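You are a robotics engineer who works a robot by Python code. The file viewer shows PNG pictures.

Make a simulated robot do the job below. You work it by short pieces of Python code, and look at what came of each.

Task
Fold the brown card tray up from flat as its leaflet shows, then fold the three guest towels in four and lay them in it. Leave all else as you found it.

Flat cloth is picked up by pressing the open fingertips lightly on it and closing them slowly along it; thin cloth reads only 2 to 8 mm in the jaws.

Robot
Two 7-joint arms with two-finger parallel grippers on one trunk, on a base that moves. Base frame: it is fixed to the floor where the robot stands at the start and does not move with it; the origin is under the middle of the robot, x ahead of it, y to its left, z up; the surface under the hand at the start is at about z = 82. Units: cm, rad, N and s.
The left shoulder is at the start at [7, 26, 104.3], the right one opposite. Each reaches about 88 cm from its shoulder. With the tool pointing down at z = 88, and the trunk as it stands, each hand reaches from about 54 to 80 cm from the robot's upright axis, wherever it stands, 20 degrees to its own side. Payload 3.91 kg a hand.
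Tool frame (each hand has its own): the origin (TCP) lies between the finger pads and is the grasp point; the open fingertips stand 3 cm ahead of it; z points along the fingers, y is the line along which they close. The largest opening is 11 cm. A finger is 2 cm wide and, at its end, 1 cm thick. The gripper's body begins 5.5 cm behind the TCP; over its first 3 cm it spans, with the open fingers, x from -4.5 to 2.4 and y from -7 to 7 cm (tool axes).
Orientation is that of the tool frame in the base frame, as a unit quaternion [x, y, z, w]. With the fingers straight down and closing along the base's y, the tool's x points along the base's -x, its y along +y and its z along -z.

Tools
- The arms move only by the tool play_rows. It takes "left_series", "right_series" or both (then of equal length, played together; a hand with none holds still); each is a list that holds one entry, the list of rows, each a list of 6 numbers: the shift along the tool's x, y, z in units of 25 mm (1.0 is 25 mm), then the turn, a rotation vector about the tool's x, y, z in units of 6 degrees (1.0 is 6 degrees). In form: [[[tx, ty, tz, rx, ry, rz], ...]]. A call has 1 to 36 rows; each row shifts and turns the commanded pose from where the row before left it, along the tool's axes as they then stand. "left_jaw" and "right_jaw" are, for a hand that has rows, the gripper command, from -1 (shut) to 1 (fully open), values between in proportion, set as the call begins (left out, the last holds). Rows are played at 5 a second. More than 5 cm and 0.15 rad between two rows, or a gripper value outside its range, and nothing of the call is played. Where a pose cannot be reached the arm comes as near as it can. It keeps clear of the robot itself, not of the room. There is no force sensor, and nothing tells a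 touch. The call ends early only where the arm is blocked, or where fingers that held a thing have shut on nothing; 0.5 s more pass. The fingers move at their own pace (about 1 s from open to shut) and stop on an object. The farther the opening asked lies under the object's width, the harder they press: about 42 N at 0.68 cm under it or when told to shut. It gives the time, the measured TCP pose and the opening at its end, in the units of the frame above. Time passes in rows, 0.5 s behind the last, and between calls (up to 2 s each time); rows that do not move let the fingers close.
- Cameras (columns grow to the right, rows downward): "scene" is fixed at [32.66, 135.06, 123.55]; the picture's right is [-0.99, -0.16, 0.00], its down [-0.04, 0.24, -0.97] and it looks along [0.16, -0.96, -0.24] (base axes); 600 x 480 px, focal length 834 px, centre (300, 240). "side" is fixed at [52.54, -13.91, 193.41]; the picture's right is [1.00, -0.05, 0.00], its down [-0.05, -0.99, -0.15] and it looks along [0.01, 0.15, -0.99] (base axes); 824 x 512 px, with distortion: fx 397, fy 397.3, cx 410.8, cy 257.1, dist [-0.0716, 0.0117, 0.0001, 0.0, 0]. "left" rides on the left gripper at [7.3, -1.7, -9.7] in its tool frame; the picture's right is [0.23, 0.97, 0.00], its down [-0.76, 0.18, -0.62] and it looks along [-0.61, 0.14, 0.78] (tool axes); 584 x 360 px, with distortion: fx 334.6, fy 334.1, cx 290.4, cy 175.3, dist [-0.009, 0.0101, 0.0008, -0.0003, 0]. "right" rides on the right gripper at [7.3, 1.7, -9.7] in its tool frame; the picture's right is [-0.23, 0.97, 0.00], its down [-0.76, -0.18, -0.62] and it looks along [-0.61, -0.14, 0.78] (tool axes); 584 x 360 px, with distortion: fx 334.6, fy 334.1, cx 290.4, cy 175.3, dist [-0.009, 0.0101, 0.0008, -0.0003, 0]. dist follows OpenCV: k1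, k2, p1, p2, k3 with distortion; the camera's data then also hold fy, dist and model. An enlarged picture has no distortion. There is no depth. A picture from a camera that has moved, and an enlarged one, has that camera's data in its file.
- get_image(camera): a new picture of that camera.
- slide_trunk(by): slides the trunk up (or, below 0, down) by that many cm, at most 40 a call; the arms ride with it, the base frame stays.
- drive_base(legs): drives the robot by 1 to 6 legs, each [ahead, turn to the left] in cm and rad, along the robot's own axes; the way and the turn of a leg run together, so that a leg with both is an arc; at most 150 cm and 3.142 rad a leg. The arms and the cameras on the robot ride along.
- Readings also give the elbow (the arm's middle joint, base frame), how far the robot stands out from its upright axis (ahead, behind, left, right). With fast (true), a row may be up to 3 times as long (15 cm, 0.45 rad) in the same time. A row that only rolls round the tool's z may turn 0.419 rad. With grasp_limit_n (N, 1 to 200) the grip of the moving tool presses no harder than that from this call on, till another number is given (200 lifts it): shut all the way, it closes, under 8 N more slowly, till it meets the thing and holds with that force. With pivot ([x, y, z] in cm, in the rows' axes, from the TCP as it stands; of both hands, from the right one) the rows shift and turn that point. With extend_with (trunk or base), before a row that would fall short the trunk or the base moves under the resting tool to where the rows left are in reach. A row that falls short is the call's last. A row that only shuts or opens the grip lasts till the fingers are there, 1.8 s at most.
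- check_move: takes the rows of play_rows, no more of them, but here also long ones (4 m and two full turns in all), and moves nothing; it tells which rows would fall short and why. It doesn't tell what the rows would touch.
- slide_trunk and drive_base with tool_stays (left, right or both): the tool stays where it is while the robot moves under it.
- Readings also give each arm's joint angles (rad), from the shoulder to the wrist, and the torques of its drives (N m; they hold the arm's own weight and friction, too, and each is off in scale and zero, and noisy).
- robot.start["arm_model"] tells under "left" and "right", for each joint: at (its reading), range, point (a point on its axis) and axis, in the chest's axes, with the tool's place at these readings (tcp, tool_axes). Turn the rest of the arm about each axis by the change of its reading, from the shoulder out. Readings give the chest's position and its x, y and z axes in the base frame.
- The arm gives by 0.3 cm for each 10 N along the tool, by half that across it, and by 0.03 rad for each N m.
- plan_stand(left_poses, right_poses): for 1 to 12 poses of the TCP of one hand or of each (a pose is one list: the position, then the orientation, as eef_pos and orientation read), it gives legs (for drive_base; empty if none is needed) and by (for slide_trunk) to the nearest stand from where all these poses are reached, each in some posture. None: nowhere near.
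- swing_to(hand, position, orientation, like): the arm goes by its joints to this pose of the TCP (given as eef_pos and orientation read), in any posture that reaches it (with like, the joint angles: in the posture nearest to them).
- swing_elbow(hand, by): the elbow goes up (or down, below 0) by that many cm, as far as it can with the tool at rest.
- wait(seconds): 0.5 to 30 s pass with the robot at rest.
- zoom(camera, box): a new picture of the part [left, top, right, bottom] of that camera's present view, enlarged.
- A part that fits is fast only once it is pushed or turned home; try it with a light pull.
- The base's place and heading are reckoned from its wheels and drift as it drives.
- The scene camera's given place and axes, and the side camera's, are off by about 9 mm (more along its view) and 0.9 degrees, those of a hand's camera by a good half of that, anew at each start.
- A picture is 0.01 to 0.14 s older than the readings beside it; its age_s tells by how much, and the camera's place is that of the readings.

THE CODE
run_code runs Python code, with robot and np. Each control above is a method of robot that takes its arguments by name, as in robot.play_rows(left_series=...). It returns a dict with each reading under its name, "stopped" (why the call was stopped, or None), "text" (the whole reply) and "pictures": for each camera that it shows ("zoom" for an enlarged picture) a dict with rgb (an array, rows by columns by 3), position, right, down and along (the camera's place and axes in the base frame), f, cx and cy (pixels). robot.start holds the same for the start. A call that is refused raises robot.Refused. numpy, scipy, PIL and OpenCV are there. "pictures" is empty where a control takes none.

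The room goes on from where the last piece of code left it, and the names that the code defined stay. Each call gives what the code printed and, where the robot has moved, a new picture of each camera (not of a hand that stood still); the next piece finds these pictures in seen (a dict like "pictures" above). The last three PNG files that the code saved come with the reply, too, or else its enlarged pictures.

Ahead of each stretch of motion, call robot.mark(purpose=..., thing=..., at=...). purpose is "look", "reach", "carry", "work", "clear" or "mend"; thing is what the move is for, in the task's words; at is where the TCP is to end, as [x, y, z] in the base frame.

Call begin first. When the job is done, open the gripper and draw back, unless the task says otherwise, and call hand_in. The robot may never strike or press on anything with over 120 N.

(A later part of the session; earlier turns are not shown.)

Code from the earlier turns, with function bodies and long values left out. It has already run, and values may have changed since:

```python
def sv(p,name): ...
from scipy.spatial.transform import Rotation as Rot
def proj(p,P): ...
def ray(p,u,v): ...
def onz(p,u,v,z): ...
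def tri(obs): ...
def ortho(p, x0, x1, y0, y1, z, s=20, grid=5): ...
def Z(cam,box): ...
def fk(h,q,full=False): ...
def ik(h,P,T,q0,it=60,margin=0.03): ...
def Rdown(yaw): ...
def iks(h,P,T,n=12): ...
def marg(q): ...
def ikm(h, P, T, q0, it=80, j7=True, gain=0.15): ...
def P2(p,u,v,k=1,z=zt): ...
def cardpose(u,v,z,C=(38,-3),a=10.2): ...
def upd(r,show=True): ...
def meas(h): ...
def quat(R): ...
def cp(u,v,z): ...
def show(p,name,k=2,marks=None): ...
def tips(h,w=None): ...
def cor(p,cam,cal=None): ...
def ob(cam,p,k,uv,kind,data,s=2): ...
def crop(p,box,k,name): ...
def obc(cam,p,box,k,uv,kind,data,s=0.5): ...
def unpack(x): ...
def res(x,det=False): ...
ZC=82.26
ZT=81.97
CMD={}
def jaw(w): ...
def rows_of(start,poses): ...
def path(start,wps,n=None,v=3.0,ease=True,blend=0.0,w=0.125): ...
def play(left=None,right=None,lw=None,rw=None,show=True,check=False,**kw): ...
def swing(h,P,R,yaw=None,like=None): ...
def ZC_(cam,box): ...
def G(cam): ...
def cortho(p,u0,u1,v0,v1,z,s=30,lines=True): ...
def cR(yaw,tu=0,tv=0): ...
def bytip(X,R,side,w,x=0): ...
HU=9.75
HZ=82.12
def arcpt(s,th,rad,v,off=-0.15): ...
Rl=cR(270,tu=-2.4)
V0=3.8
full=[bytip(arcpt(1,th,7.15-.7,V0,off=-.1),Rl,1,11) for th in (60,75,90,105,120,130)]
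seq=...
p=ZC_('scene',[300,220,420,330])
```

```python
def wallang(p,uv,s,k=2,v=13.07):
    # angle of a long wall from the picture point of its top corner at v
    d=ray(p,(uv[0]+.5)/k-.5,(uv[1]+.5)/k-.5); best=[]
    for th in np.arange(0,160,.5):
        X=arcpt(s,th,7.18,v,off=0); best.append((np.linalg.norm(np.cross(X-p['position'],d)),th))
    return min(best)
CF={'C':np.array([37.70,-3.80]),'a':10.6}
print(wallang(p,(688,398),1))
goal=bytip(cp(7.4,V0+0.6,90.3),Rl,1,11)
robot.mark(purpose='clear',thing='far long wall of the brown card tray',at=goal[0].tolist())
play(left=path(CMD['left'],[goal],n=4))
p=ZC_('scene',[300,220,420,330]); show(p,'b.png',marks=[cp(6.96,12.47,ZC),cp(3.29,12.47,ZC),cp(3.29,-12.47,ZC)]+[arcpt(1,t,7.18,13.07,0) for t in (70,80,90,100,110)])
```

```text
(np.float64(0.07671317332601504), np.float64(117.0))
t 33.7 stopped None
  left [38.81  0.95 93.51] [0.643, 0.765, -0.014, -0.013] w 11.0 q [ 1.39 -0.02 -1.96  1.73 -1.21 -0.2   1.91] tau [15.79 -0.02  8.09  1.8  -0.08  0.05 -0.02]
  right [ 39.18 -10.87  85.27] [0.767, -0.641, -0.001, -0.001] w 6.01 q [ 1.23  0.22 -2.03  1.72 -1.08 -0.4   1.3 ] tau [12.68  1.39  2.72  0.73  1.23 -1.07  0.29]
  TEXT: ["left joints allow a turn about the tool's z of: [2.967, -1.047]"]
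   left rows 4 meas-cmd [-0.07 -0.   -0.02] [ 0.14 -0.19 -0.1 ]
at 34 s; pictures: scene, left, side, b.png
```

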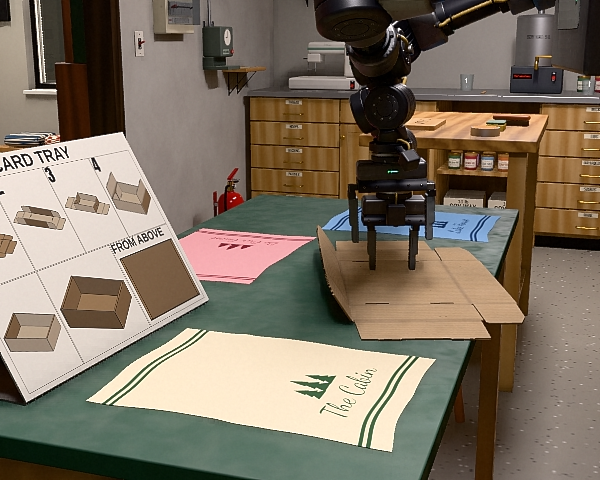

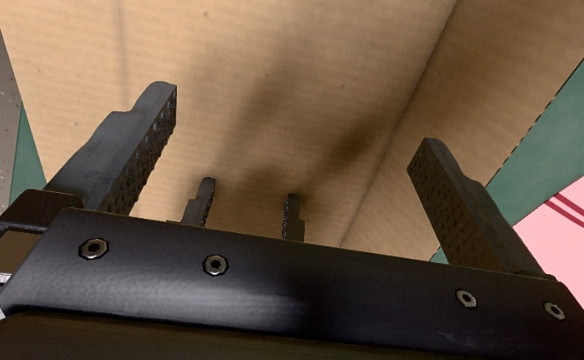

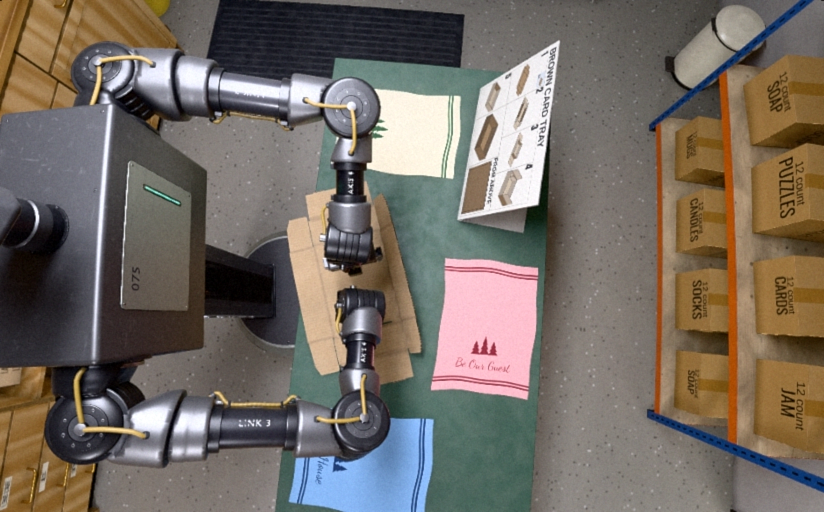

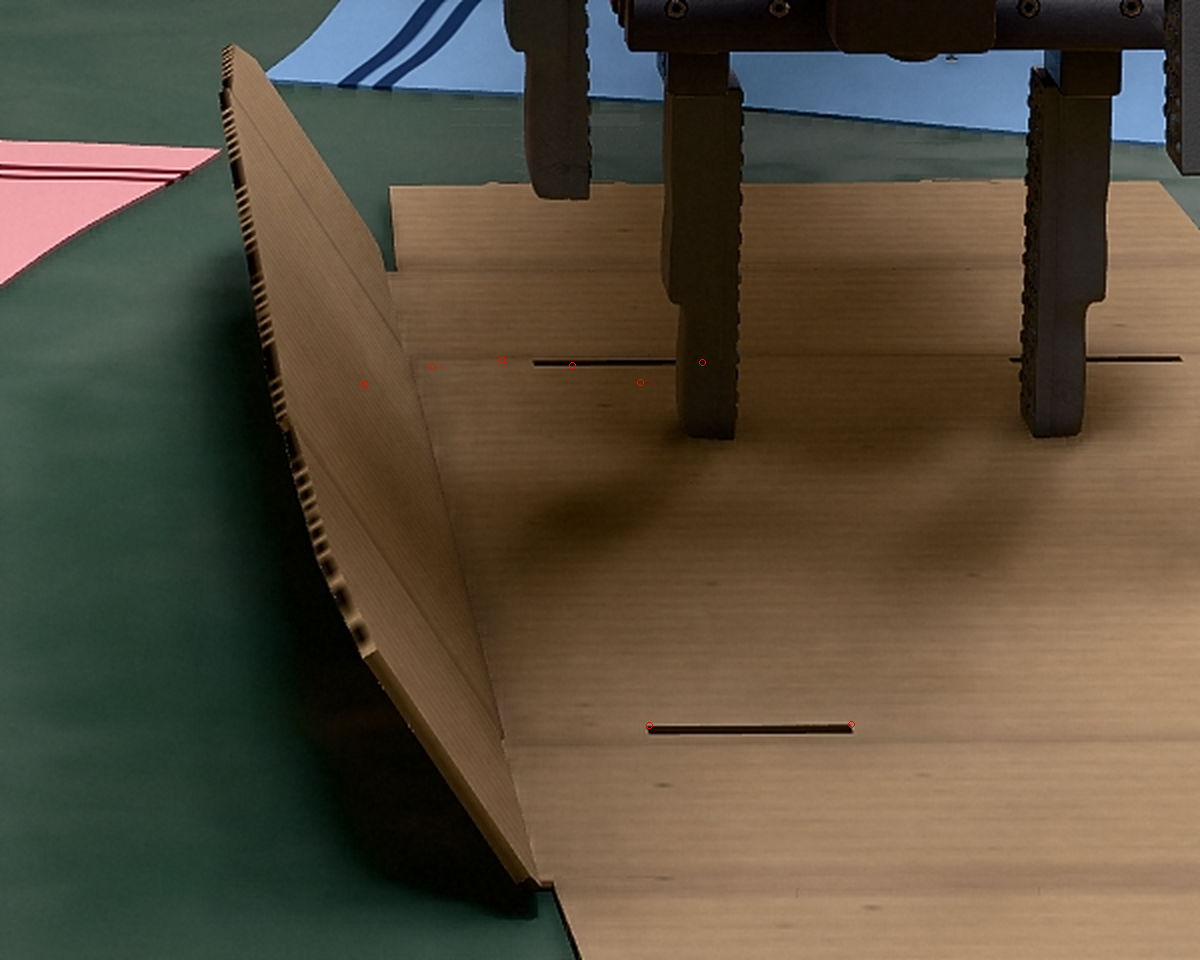

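```python
print(wallang(p,(284,428),1))
V0=6.5; Rl=cR(270,tu=-2.4)
def push_pt(s,th,v,d=1.1):
    # where the pad's lower corner is when the long wall stands at th
    if th<=90:
        t=np.radians(th); return cp(s*(HU+7.18*np.cos(t)+0.15*np.sin(t)),v,HZ+7.18*np.sin(t)-d)
    return arcpt(s,th,7.18-d,v,off=-0.15)
robot.mark(purpose='work',thing='far long wall of the brown card tray',at=bytip(push_pt(1,155,V0),Rl,1,11)[0].tolist())
a=path(CMD['left'],[bytip(cp(14.9,V0,90.0),Rl,1,11),bytip(cp(14.9,V0,87.1),Rl,1,11)],v=2.2,blend=1.0)
Rp=path(CMD['right'],[(CMD['right'][0]+[0,0,0.5],CMD['right'][1])],n=2)+[(CMD['right'][0]+[0,0,0.5],CMD['right'][1])]*4+[(CMD['right'][0]+[0,0,0.15],CMD['right'][1])]
a+=[bytip(push_pt(1,th,V0),Rl,1,11) for th in (58,68,80,92,104,116,128,139,148,154,156)]
play(left=a,right=Rp,rw=0.6)
p=ZC_('scene',[300,220,420,330]); show(p,'a.png',marks=[cp(6.96,12.47,ZC),cp(3.29,12.47,ZC),cp(3.29,-12.47,ZC)]+[arcpt(1,t,7.18,13.07,0) for t in (140,150,160)])
a=[bytip(push_pt(1,th,V0),Rl,1,11) for th in (152,142,130,118,106,94,82,74,72)]
play(left=a)
p=ZC_('scene',[300,220,420,330]); show(p,'b.png',marks=[cp(6.96,12.47,ZC),cp(3.29,12.47,ZC),cp(3.29,-12.47,ZC)]+[arcpt(1,t,7.18,13.07,0) for t in (70,80,90,100,110)])
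```

```text
(np.float64(0.06682336052748361), np.float64(57.0))
t 37.9 stopped None
  left [35.67  2.46 88.54] [0.638, 0.77, 0.001, 0.001] w 11.0 q [ 1.28 -0.01 -2.03  1.75 -1.17 -0.36  1.94] tau [ 7.57 -1.96  4.02  2.8   1.35  1.7  -0.17]
  right [ 39.29 -10.86  85.27] [0.764, -0.645, 0.001, -0.001] w 0.68 q [ 1.23  0.23 -2.03  1.72 -1.08 -0.41  1.3 ] tau [11.94  1.13  2.14  2.85  0.57 -0.11  0.1 ]
  TEXT: ["left joints allow a turn about the tool's z of: [2.967, -1.222]", "right joints allow a turn about the tool's z of: [1.745, -4.538]"]
   left rows 19 meas-cmd [0.26 0.08 0.58] [ 0.46 -2.52  0.11]
   right rows 19 meas-cmd [-0.02  0.03  0.86] [ 0.01 -0.16  0.2 ]
t 41.0 stopped None
  left [43.12  3.9  91.02] [0.639, 0.769, -0.015, -0.013] w 11.0 q [ 1.37  0.05 -2.    1.59 -1.14 -0.17  1.72] tau [15.78 -0.33  7.43  1.53  0.05 -0.07  0.01]
  right [ 39.29 -10.86  85.28] [0.764, -0.645, 0.0, -0.001] w 0.68 q [ 1.23  0.23 -2.03  1.72 -1.08 -0.41  1.31] tau [11.74  1.18  2.17  2.17  0.59 -0.37  0.05]
  TEXT: ["left joints allow a turn about the tool's z of: [4.887, -1.396]"]
   left rows 9 meas-cmd [-0.01  0.07 -0.06] [ 0.07 -0.12 -0.05]
at 41 s; pictures: scene, right, left, side, a.png, b.png
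```

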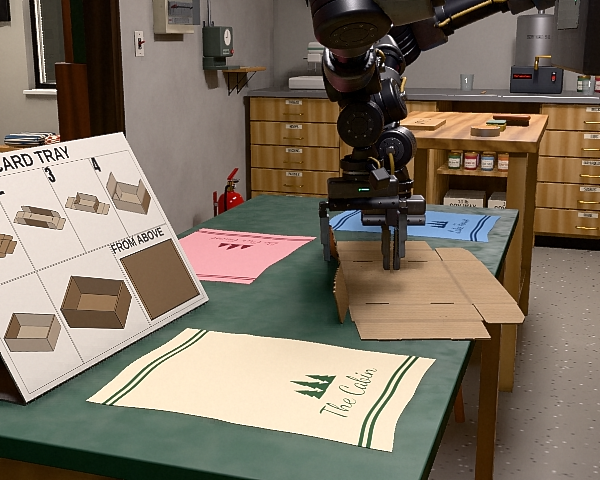

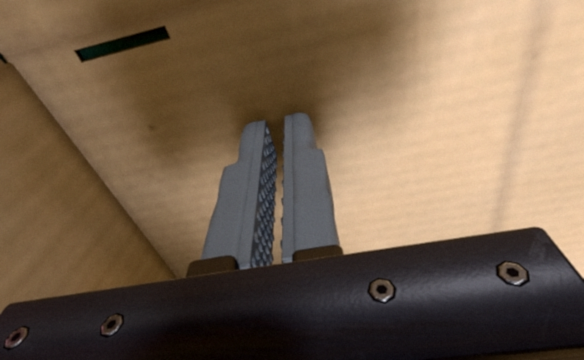

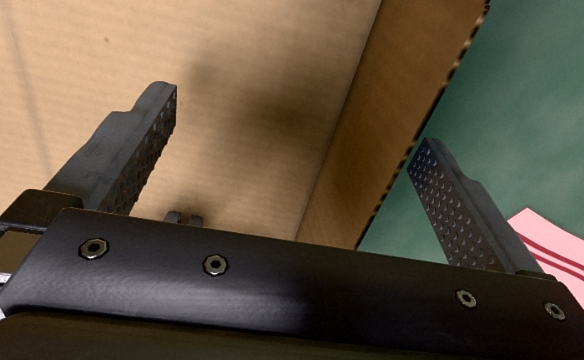

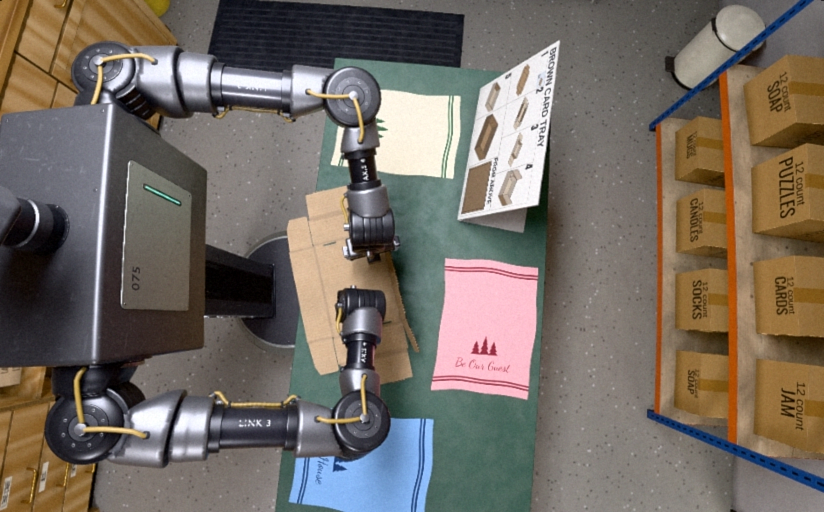

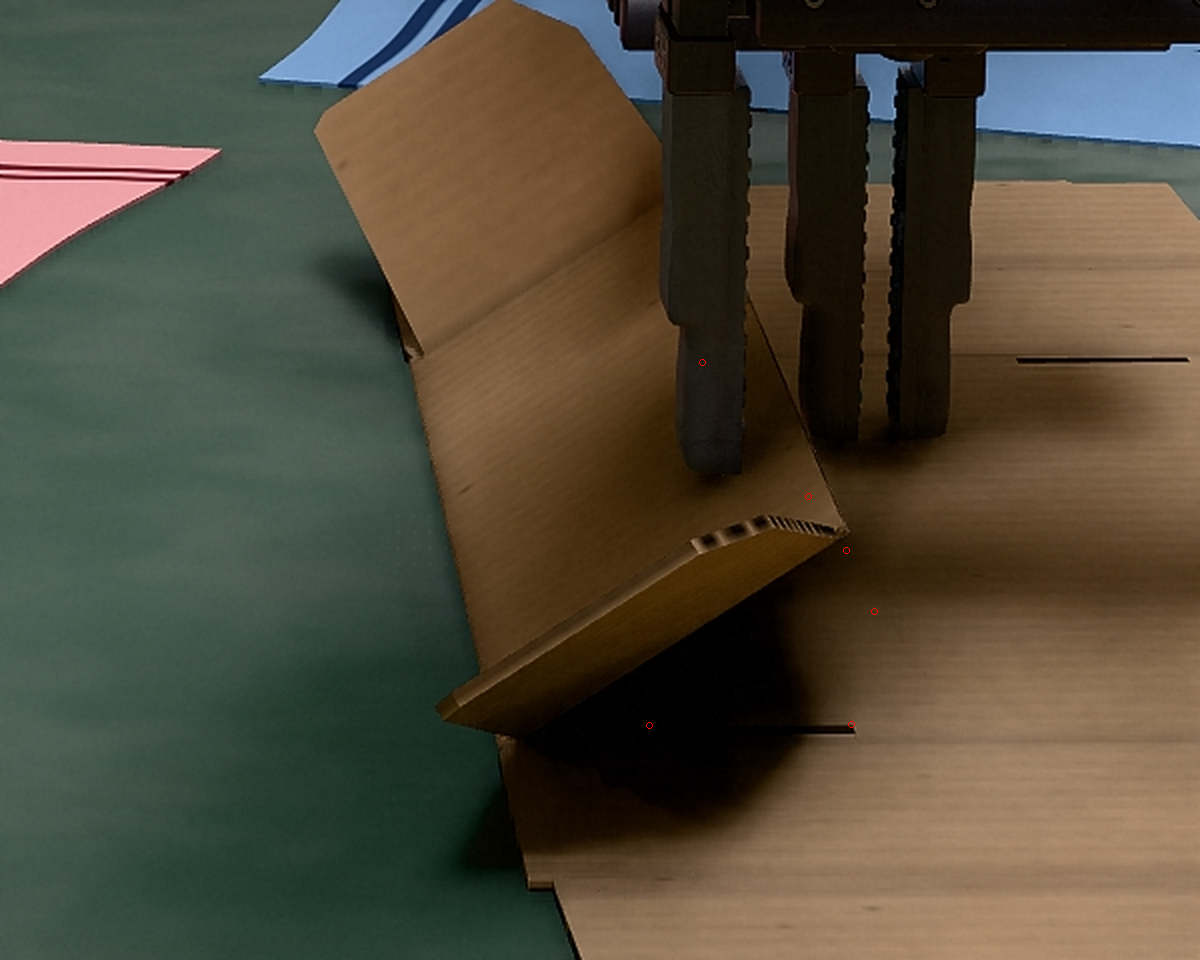

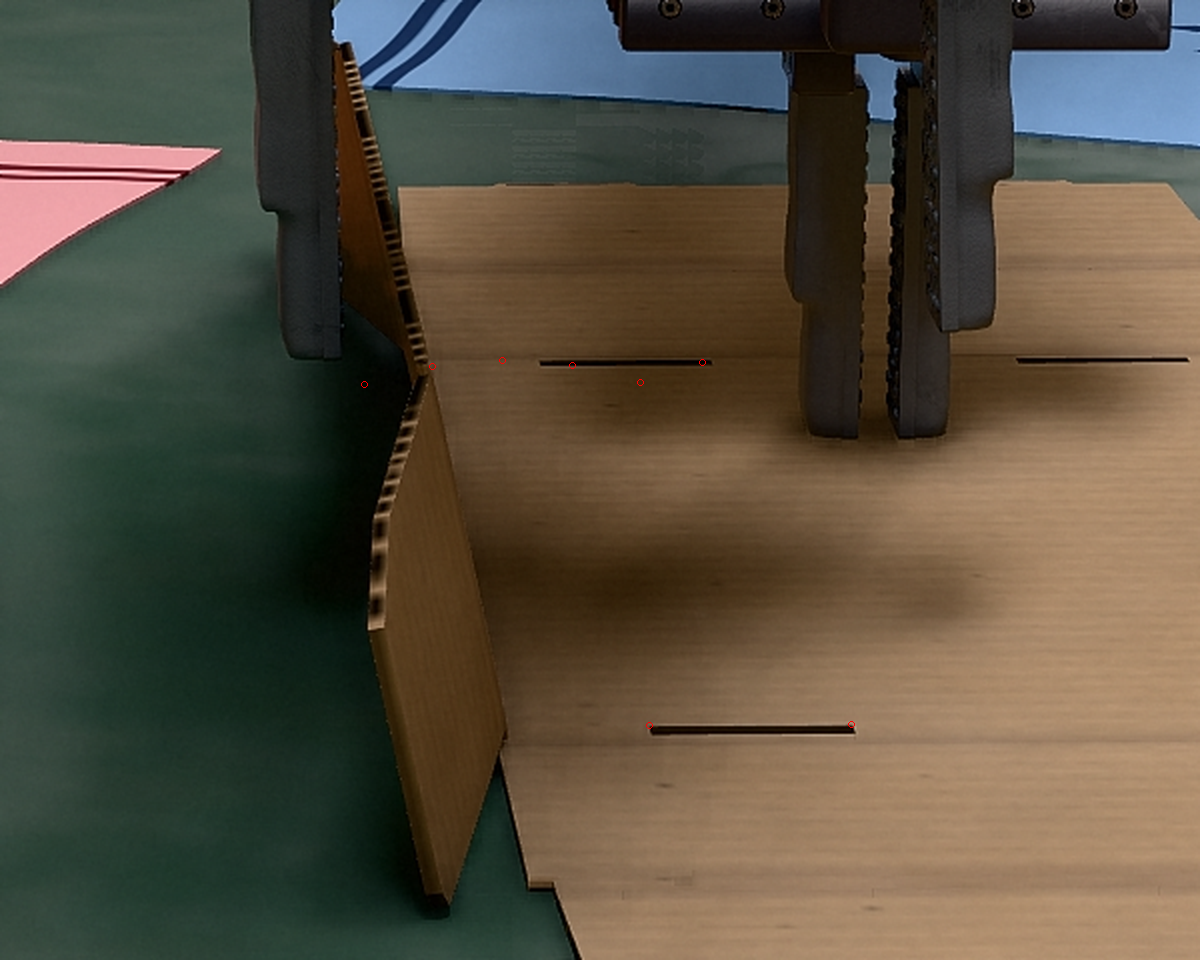

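```python
print(wallang(p,(422,372),1))
CF={'C':np.array([37.62,-3.80]),'a':10.45}
V0=6.0; Rn=cR(270,tu=10)
goal=bytip(cp(-17.7,V0,ZT-0.9),Rn,-1,11)
robot.mark(purpose='reach',thing='near long wall of the brown card tray',at=goal[0].tolist())
a=path(CMD['left'],[bytip(cp(12.1,V0,91.2),Rl,1,11),bytip(cp(-5,V0,90.0),cR(270,tu=3),-1,11),bytip(cp(-17.9,V0,85.2),Rn,-1,11),goal],v=2.8,blend=1.5)
play(left=a,check=True)
play(left=a)
p=G('left'); cortho(p,-22,2,-4,16,ZC,s=45).save('a.png')
p=ZC_('scene',[430,240,550,340]); show(p,'b.png')
```

```text
(np.float64(0.0625698891538244), np.float64(78.5))
every row is in reach
t 44.7 stopped None
  left [23.92 -0.23 84.95] [0.639, 0.764, 0.067, 0.058] w 11.0 q [ 1.14 -0.34 -2.28  1.86 -1.31 -0.65  2.5 ] tau [10.63 -3.52  6.19  2.82 -0.43 -0.09 -0.05]
  right [ 39.29 -10.86  85.27] [0.764, -0.645, 0.0, -0.001] w 0.68 q [ 1.23  0.23 -2.03  1.73 -1.08 -0.4   1.31] tau [11.89  1.31  2.08  2.32  0.53 -0.36  0.08]
  TEXT: ["left joints allow a turn about the tool's z of: [0.873, -0.524]"]
   left rows 14 meas-cmd [-0.02 -0.01 -0.03] [-0.14 -0.2  -0.28]
at 45 s; pictures: scene, left, side, a.png, b.png
```

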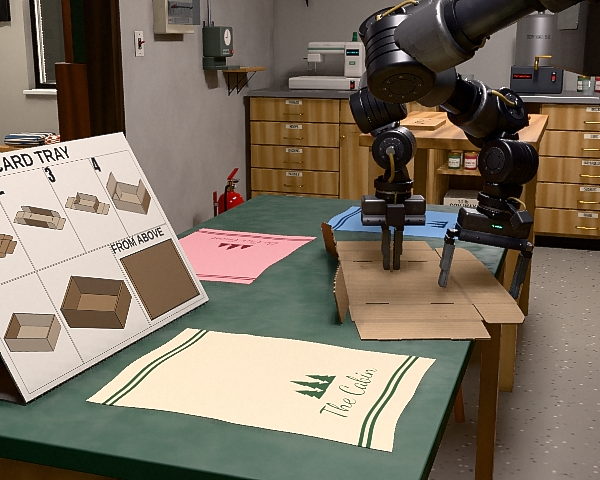

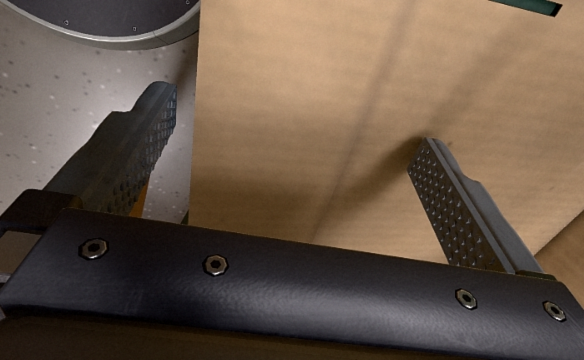

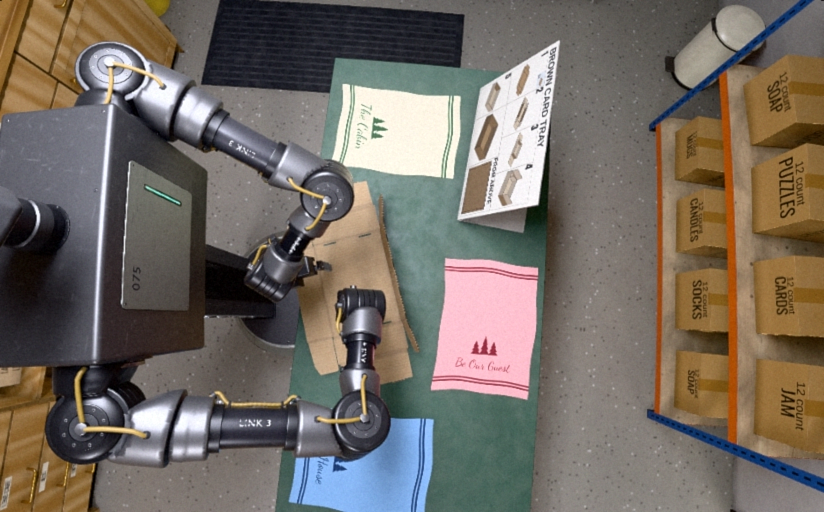

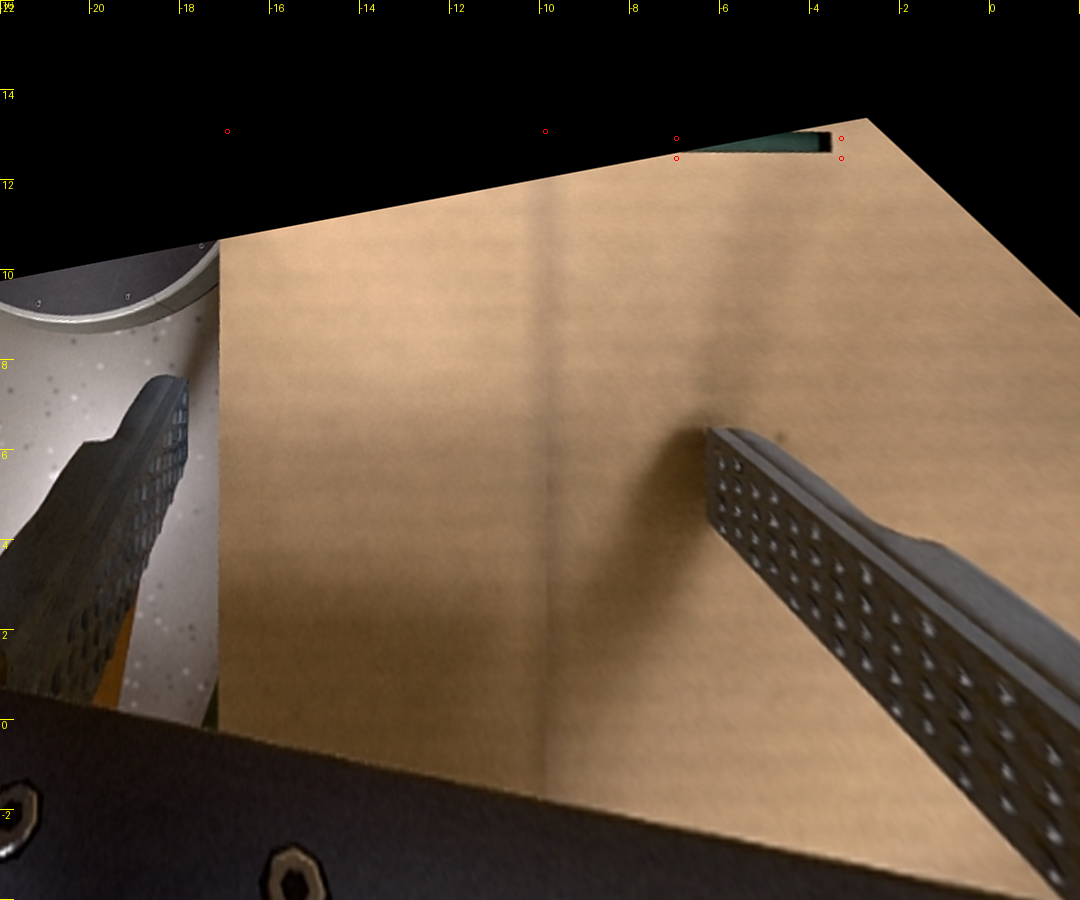

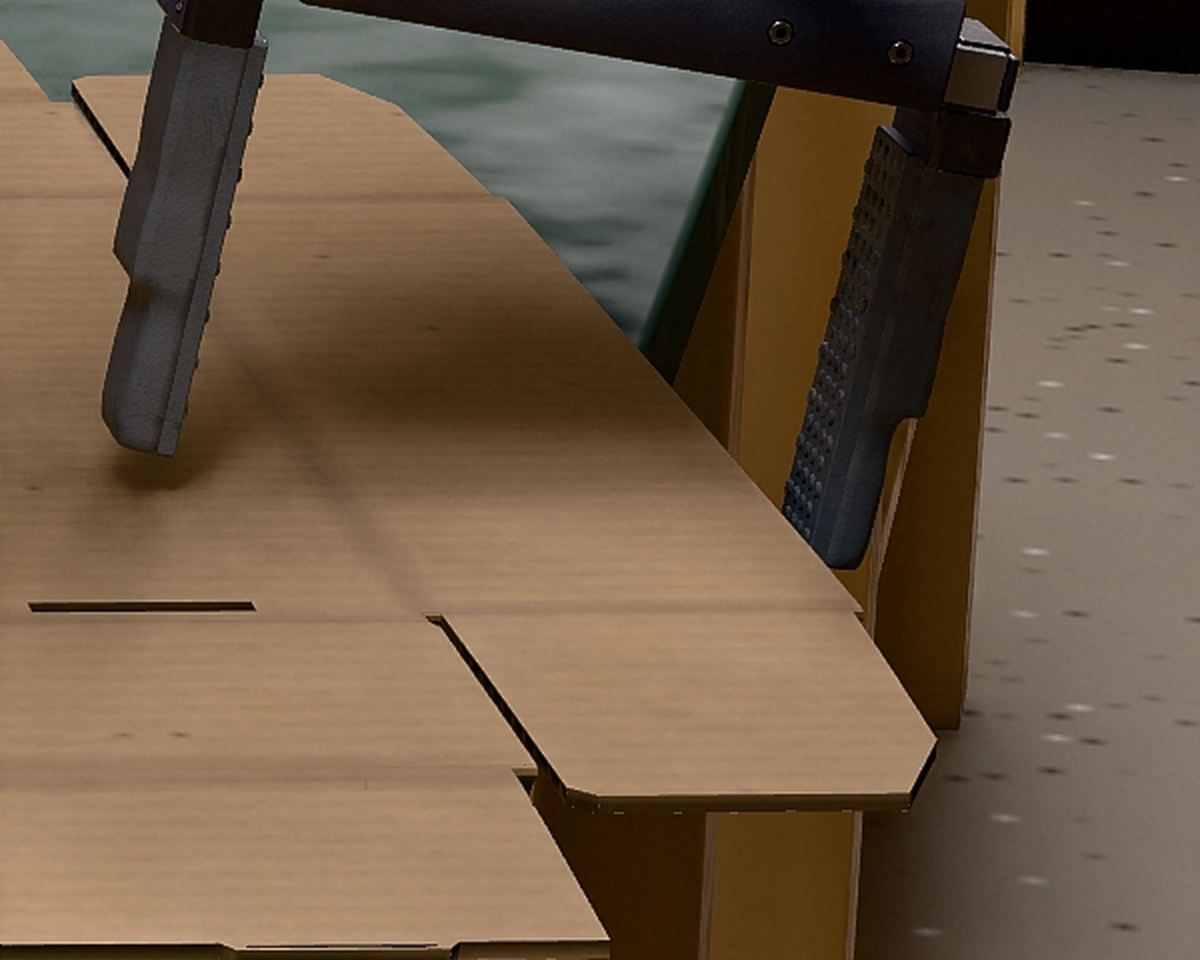

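```python
CF={'C':np.array([37.50,-3.75]),'a':10.5}
def near_pose(th,c,tu):
    R=cR(270,tu=tu)
    if th<=80: X=arcpt(-1,th,7.18-c,V0,off=-0.15)+0.95*R[:,2]
    else: X=arcpt(-1,th,6.2,V0,off=-0.15)
    return bytip(X,R,-1,11)
a=[near_pose(*x) for x in ((0,-.2,10),(0,.3,10),(2.5,.55,10),(7,.62,10),(14,.68,10),(23,.7,10),(33,.7,10),(44,.65,10),(56,.5,9.5),(68,.3,9),(80,.1,8))]
robot.mark(purpose='work',thing='near long wall of the brown card tray',at=near_pose(155,0,3)[0].tolist())
play(left=a)
p=ZC_('scene',[400,220,520,330]); show(p,'a.png',marks=[cp(-6.96,12.47,ZC),cp(-3.29,12.47,ZC),cp(-6.96,-12.47,ZC)]+[arcpt(-1,t,7.18,13.07,0) for t in (70,80,90)])
```

```text
t 47.3 stopped None
  left [30.35  1.07 91.87] [0.639, 0.766, 0.052, 0.042] w 11.0 q [ 1.39 -0.22 -2.15  1.99 -1.25 -0.46  2.4 ] tau [14.03 -0.24  6.06  0.63 -0.79 -1.1   0.1 ]
  right [ 39.42 -10.83  85.28] [0.763, -0.647, 0.002, -0.002] w 0.65 q [ 1.23  0.23 -2.03  1.72 -1.08 -0.41  1.31] tau [ 9.94  0.54  1.57  3.24  0.4   0.36 -0.04]
  TEXT: ["left joints allow a turn about the tool's z of: [5.411, -0.524]"]
   left rows 11 meas-cmd [-0.19  0.01  0.01] [ 0.06  0.35 -0.16]
at 47 s; pictures: scene, left, side, a.png
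```

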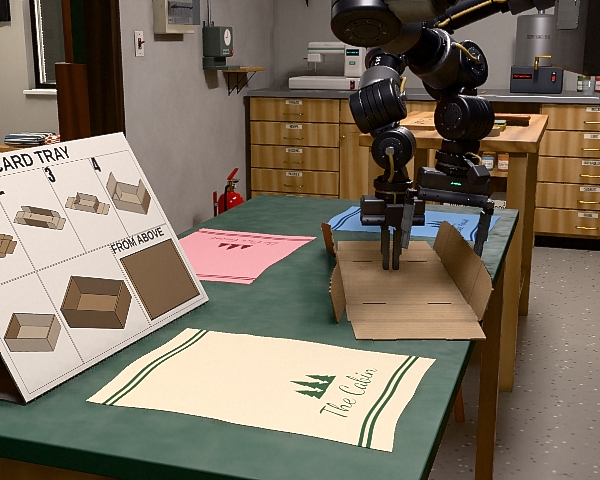

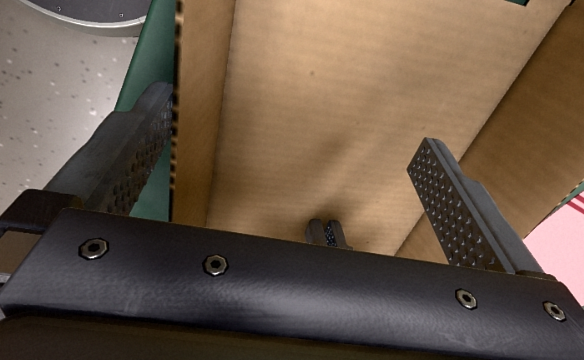

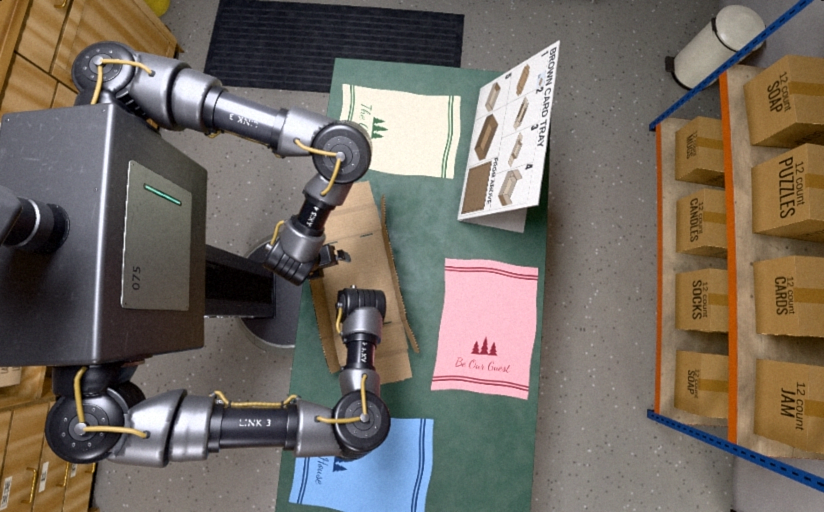

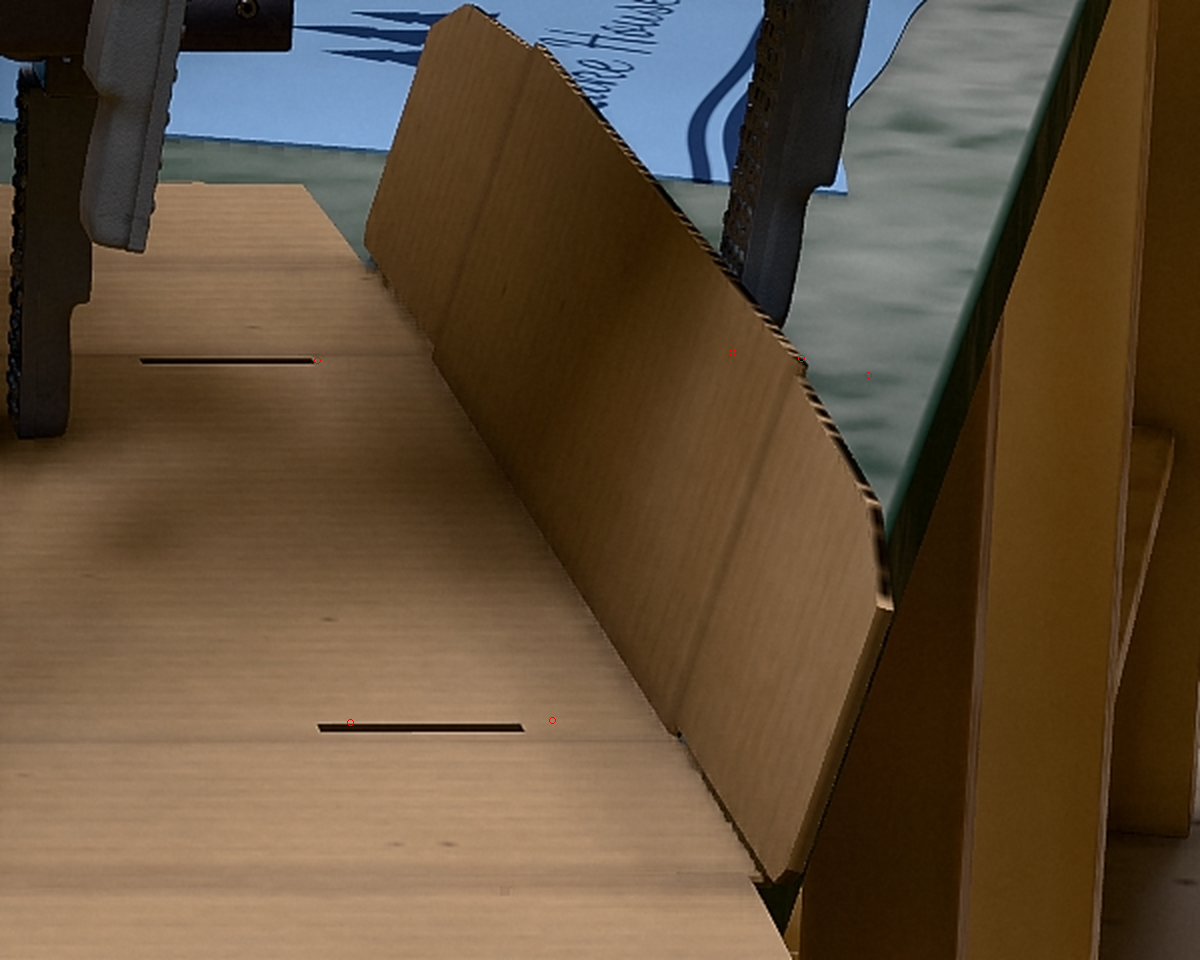

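```python
CF={'C':np.array([37.80,-3.72]),'a':9.4}; V0=6.2
a=[near_pose(*x) for x in ((90,0,7),(103,0,6),(116,0,5),(128,0,4),(139,0,3),(148,0,2.4),(154,0,2.4),(156,0,2.4))]
play(left=a)
p=ZC_('scene',[360,220,490,330]); show(p,'a.png',marks=[cp(-6.96,12.47,ZC),cp(-3.29,12.47,ZC),cp(3.29,12.47,ZC),cp(-6.96,-12.47,ZC)]+[arcpt(-1,t,7.18,13.07,0) for t in (140,150,160)])
a=[near_pose(*x) for x in ((152,0,2.4),(142,0,2.4),(130,0,2.4),(118,0,2.4),(106,0,2.4),(94,0,2.4),(82,0,2.4),(74,0,2.4),(71,0,2.4))]
play(left=a)
p=ZC_('scene',[310,215,510,345]); show(p,'b.png',marks=[cp(-6.96,12.47,ZC),cp(-3.29,12.47,ZC),cp(3.29,12.47,ZC),cp(-6.96,-12.47,ZC)]+[arcpt(s,t,7.18,13.07,0) for t in (70,80,90) for s in (-1,1)])
p2=ZC_('side',[280,170,440,400]); cortho(p2,-20,20,-31,31,ZC,s=18).save('c.png')
```

```text
t 49.4 stopped None
  left [37.69  2.42 88.67] [0.647, 0.762, 0.003, 0.004] w 11.0 q [ 1.37 -0.04 -2.14  1.72 -1.04 -0.28  1.91] tau [13.02  0.59  2.6  -2.03 -0.53 -1.9   0.03]
  right [ 39.41 -10.83  85.28] [0.763, -0.647, 0.003, -0.003] w 0.65 q [ 1.23  0.23 -2.03  1.72 -1.08 -0.41  1.31] tau [10.15  0.9   1.31  4.14 -0.03  0.73  0.04]
  TEXT: ["left joints allow a turn about the tool's z of: [2.967, -1.222]"]
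   left rows 8 meas-cmd [-0.3  -0.18  0.66] [-0.42  1.8  -0.07]
t 52.5 stopped None
  left [30.11  1.24 91.16] [0.646, 0.763, 0.019, 0.015] w 11.0 q [ 1.36 -0.15 -2.12  1.96 -1.2  -0.42  2.27] tau [12.72 -1.34  7.21  2.02 -0.14 -0.01 -0.09]
  right [ 39.42 -10.83  85.28] [0.763, -0.646, 0.001, -0.003] w 0.65 q [ 1.23  0.23 -2.03  1.72 -1.08 -0.41  1.31] tau [10.8   1.06  1.48  3.1   0.21  0.2  -0.02]
  TEXT: ["left joints allow a turn about the tool's z of: [5.411, -0.698]"]
   left rows 9 meas-cmd [ 0.05 -0.04  0.02] [ 0.15 -0.35  0.1 ]
at 53 s; pictures: scene, left, side, a.png, b.png, c.png
```

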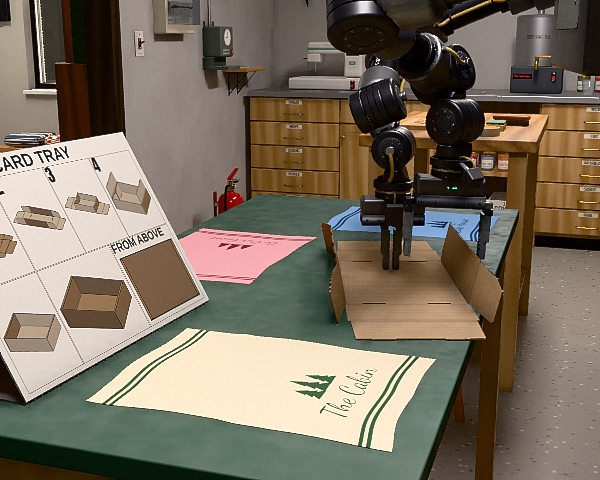

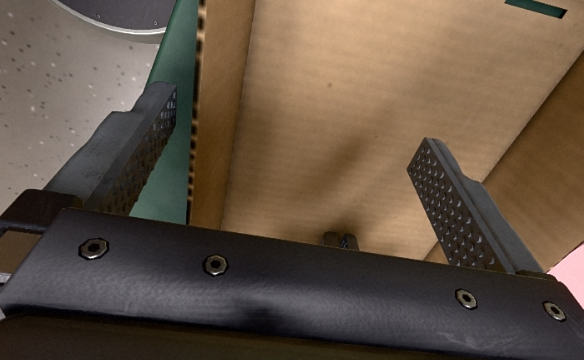

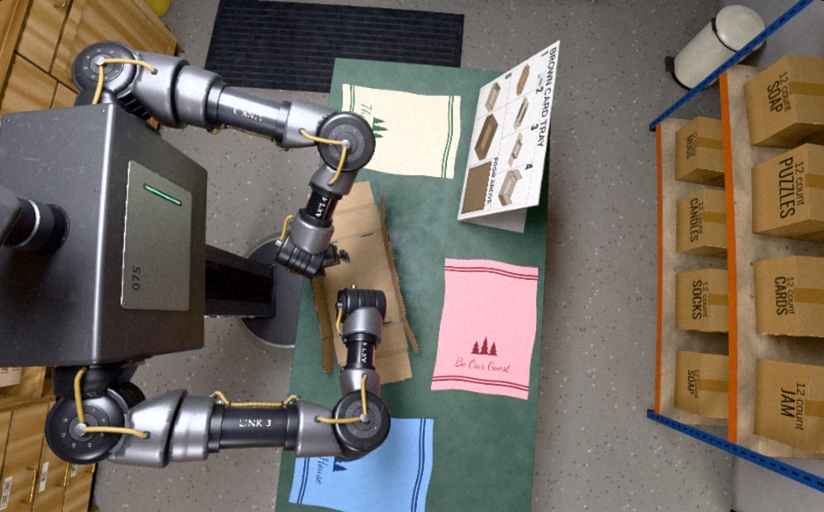

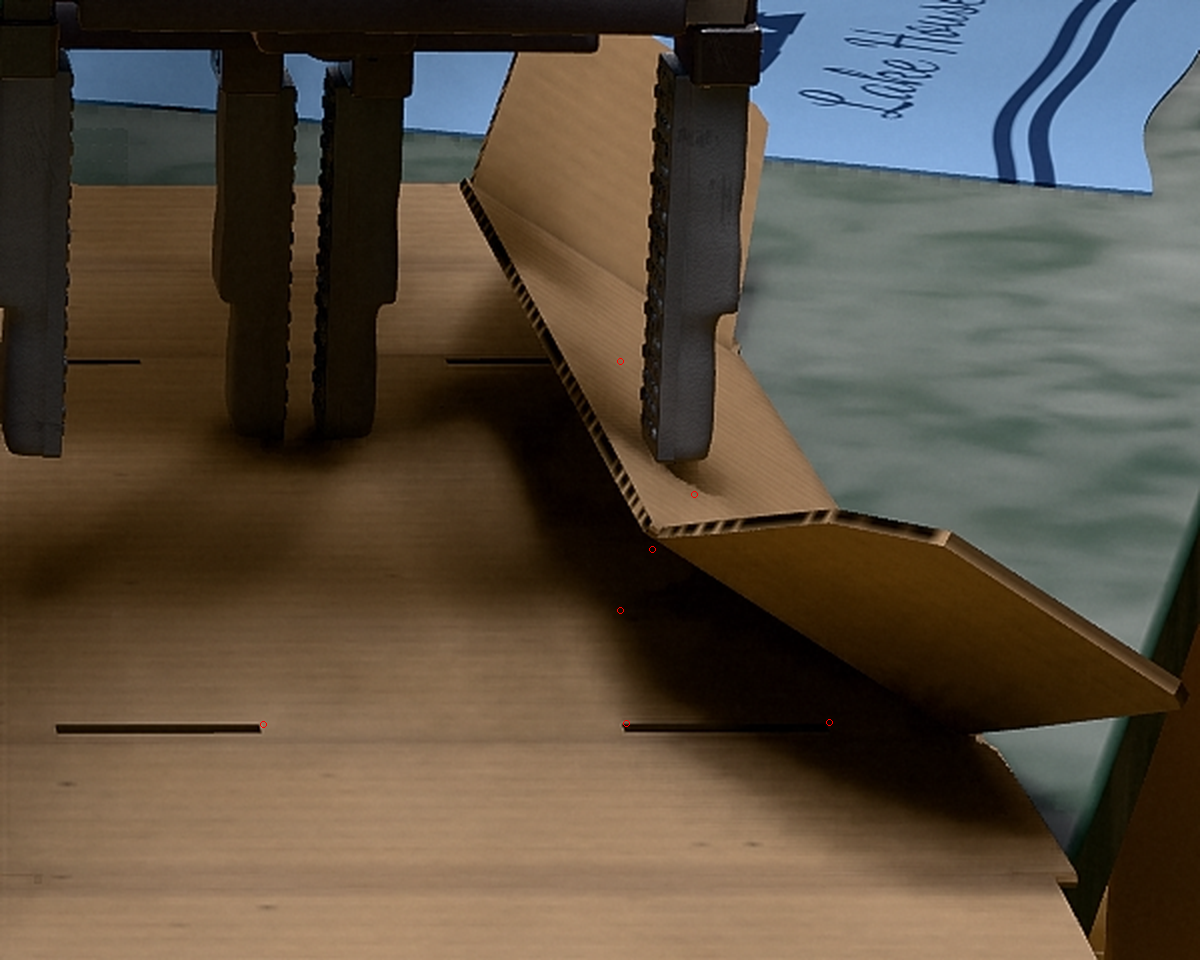

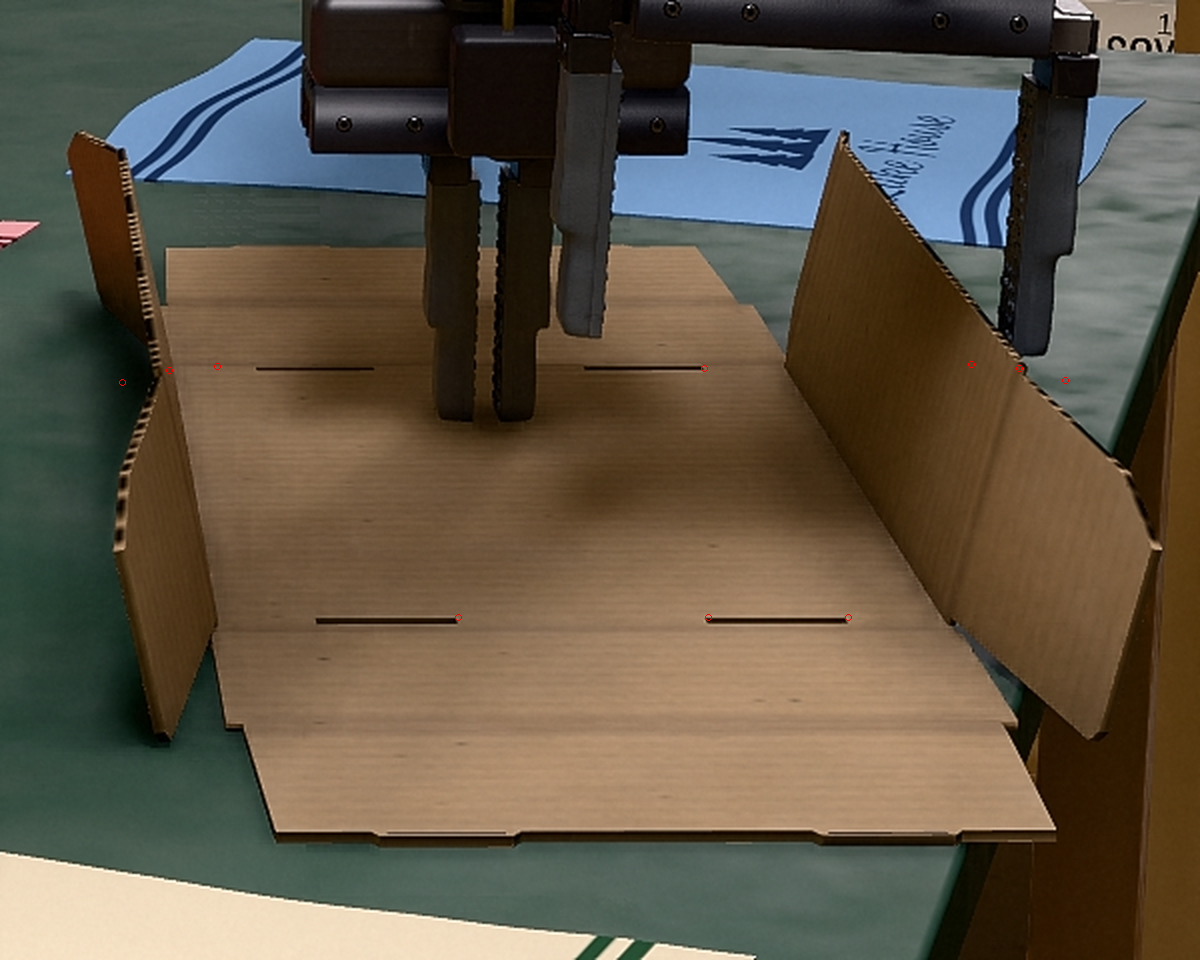

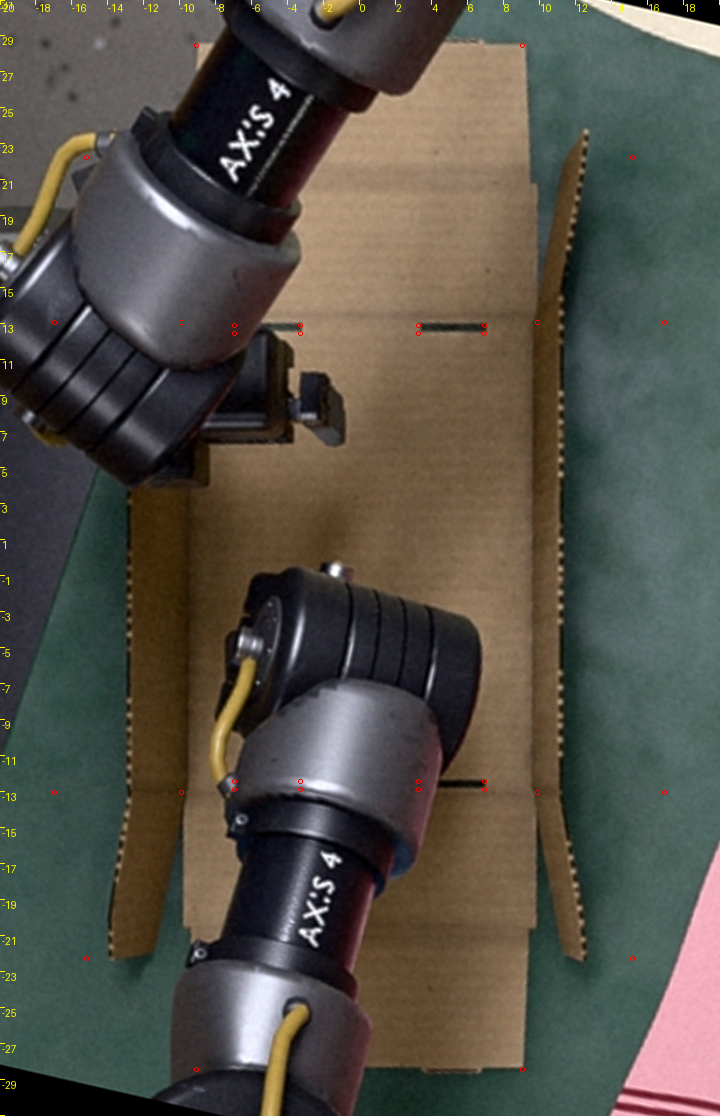

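```python
CF={'C':np.array([37.84,-3.70]),'a':9.35}
def earpt(s,sg,thw,beta,ss,t):
    th=np.radians(thw);b=np.radians(beta)
    w=np.array([s*np.cos(th),0,np.sin(th)]);n=np.array([-s*np.sin(th),0,np.cos(th)]);e=np.cos(b)*np.array([0,sg,0])+np.sin(b)*n
    return np.array([s*HU,sg*13.07,HZ])+t*w+ss*e
def peg(s,sg,beta,thw,zt=84.5,ss=6.0,gap=0):
    th=np.radians(thw);b=np.radians(beta)
    n=np.array([-s*np.sin(th),0,np.cos(th)]); m=-np.sin(b)*np.array([0,sg,0])+np.cos(b)*n
    H=np.array([s*HU,sg*13.07,HZ]); c=earpt(s,sg,thw,beta,ss,2.0); c[2]=zt
    cs=np.array([[a*hw,bb,dz] for a in(-1,1) for bb in(-1,1) for hw,dz in((1.0,0),(1.35,2.9),(1.35,4.2))])
    pen=((c+cs-H)@m).max()+0.15+gap; mh=np.array([m[0],m[1],0])
    return c-mh*pen/(mh@m)
Rp_={'left':cR(270),'right':cR(90)}
def pegpose(h,c): return (cp(*c)+[0,0,3],Rp_[h])
FW=((-10,79),(10,86),(30,88),(50,86),(70,83),(90,80),(108,78),(124,76),(138,75),(149,75),(156,75),(159,75))
BK=((152,75),(138,76),(120,77),(102,78),(86,79),(72,79))
s,sg=-1,1
st=peg(s,sg,-10,79,gap=1.0); print(st,peg(s,sg,159,75))
robot.mark(purpose='reach',thing='near left ear of the brown card tray',at=pegpose('left',st)[0].tolist())
# up over the near wall's top, shutting on the way, and down outside the ear
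P0=CMD['left'][0]
a=path(CMD['left'],[(P0+[0,0,0]+cp(-1,1,3.6)-cp(0,0,0),Rp_['left']),pegpose('left',(-12,16,91.2)),pegpose('left',(st[0]-.3,st[1],90.3)),pegpose('left',st)],v=2.4,blend=1.2)
for P,R in a: print(Rot.from_euler('z',-CF['a'],degrees=True).apply(P-[*CF['C'],0]))
play(left=a,check=True)
```

```text
[-14.7   18.34  84.5 ] [-6.82  8.02 84.5 ]
[-6.96  6.28 91.48]
[-7.25  6.57 92.52]
[-7.75  7.12 94.12]
[-8.52  8.58 94.65]
[-9.41 10.47 94.54]
[-10.29  12.35  94.42]
[-11.17  14.23  94.31]
[-12.19  15.99  94.12]
[-13.7   17.33  93.69]
[-14.84  18.24  92.78]
[-14.87  18.34  90.83]
[-14.77  18.34  88.99]
[-14.71  18.34  87.87]
[-14.7   18.34  87.5 ]
every row is in reach
at 53 s; pictures: scene, side
```

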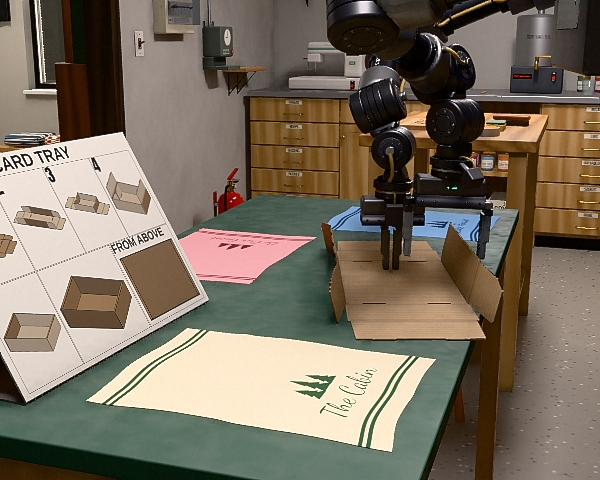

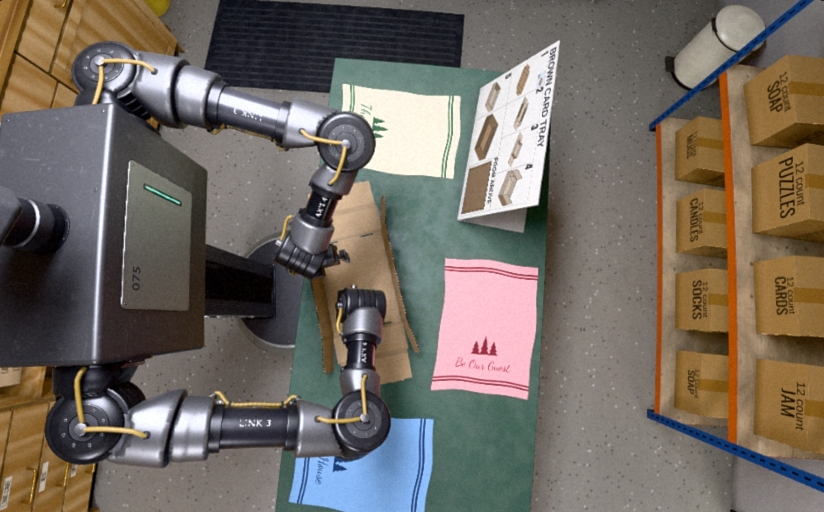

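```python
p1=(P0+cp(-1.2,0.5,2.4)-cp(0,0,0),CMD['left'][1])
a=[p1]+path(p1,[pegpose('left',(-10.5,10,91.6)),pegpose('left',(st[0]-.3,st[1],90.6)),pegpose('left',st)],v=2.6,blend=1.2)[1:]
play(left=a,lw=0,show=False)
seq=[pegpose('left',peg(s,sg,b,w)) for b,w in FW]
robot.mark(purpose='work',thing='near left ear of the brown card tray',at=seq[-1][0].tolist())
play(left=seq)
p=ZC_('scene',[380,215,520,345]); show(p,'a.png')
p=G('left'); show(p,'b.png')
```

```text
left rows 11 meas-cmd [ 0.05 -0.04 -0.04] [ 0.19 -0.31  0.14]
t 57.9 stopped None
  left [29.84  3.12 87.52] [0.645, 0.764, 0.003, 0.001] w 0.0 q [ 1.25 -0.06 -2.11  1.9  -1.18 -0.47  2.12] tau [13.42 -1.51  7.02  3.52  0.05  0.03 -0.04]
  right [ 39.42 -10.83  85.27] [0.763, -0.646, 0.001, -0.003] w 0.65 q [ 1.23  0.23 -2.03  1.72 -1.08 -0.41  1.31] tau [10.71  1.38  1.56  3.26  0.27  0.16  0.05]
  TEXT: ["left joints allow a turn about the tool's z of: [5.236, -0.873]"]
   left rows 12 meas-cmd [0.03 0.02 0.02] [ 0.19 -0.31  0.31]
at 58 s; pictures: scene, left, side, a.png, b.png
```

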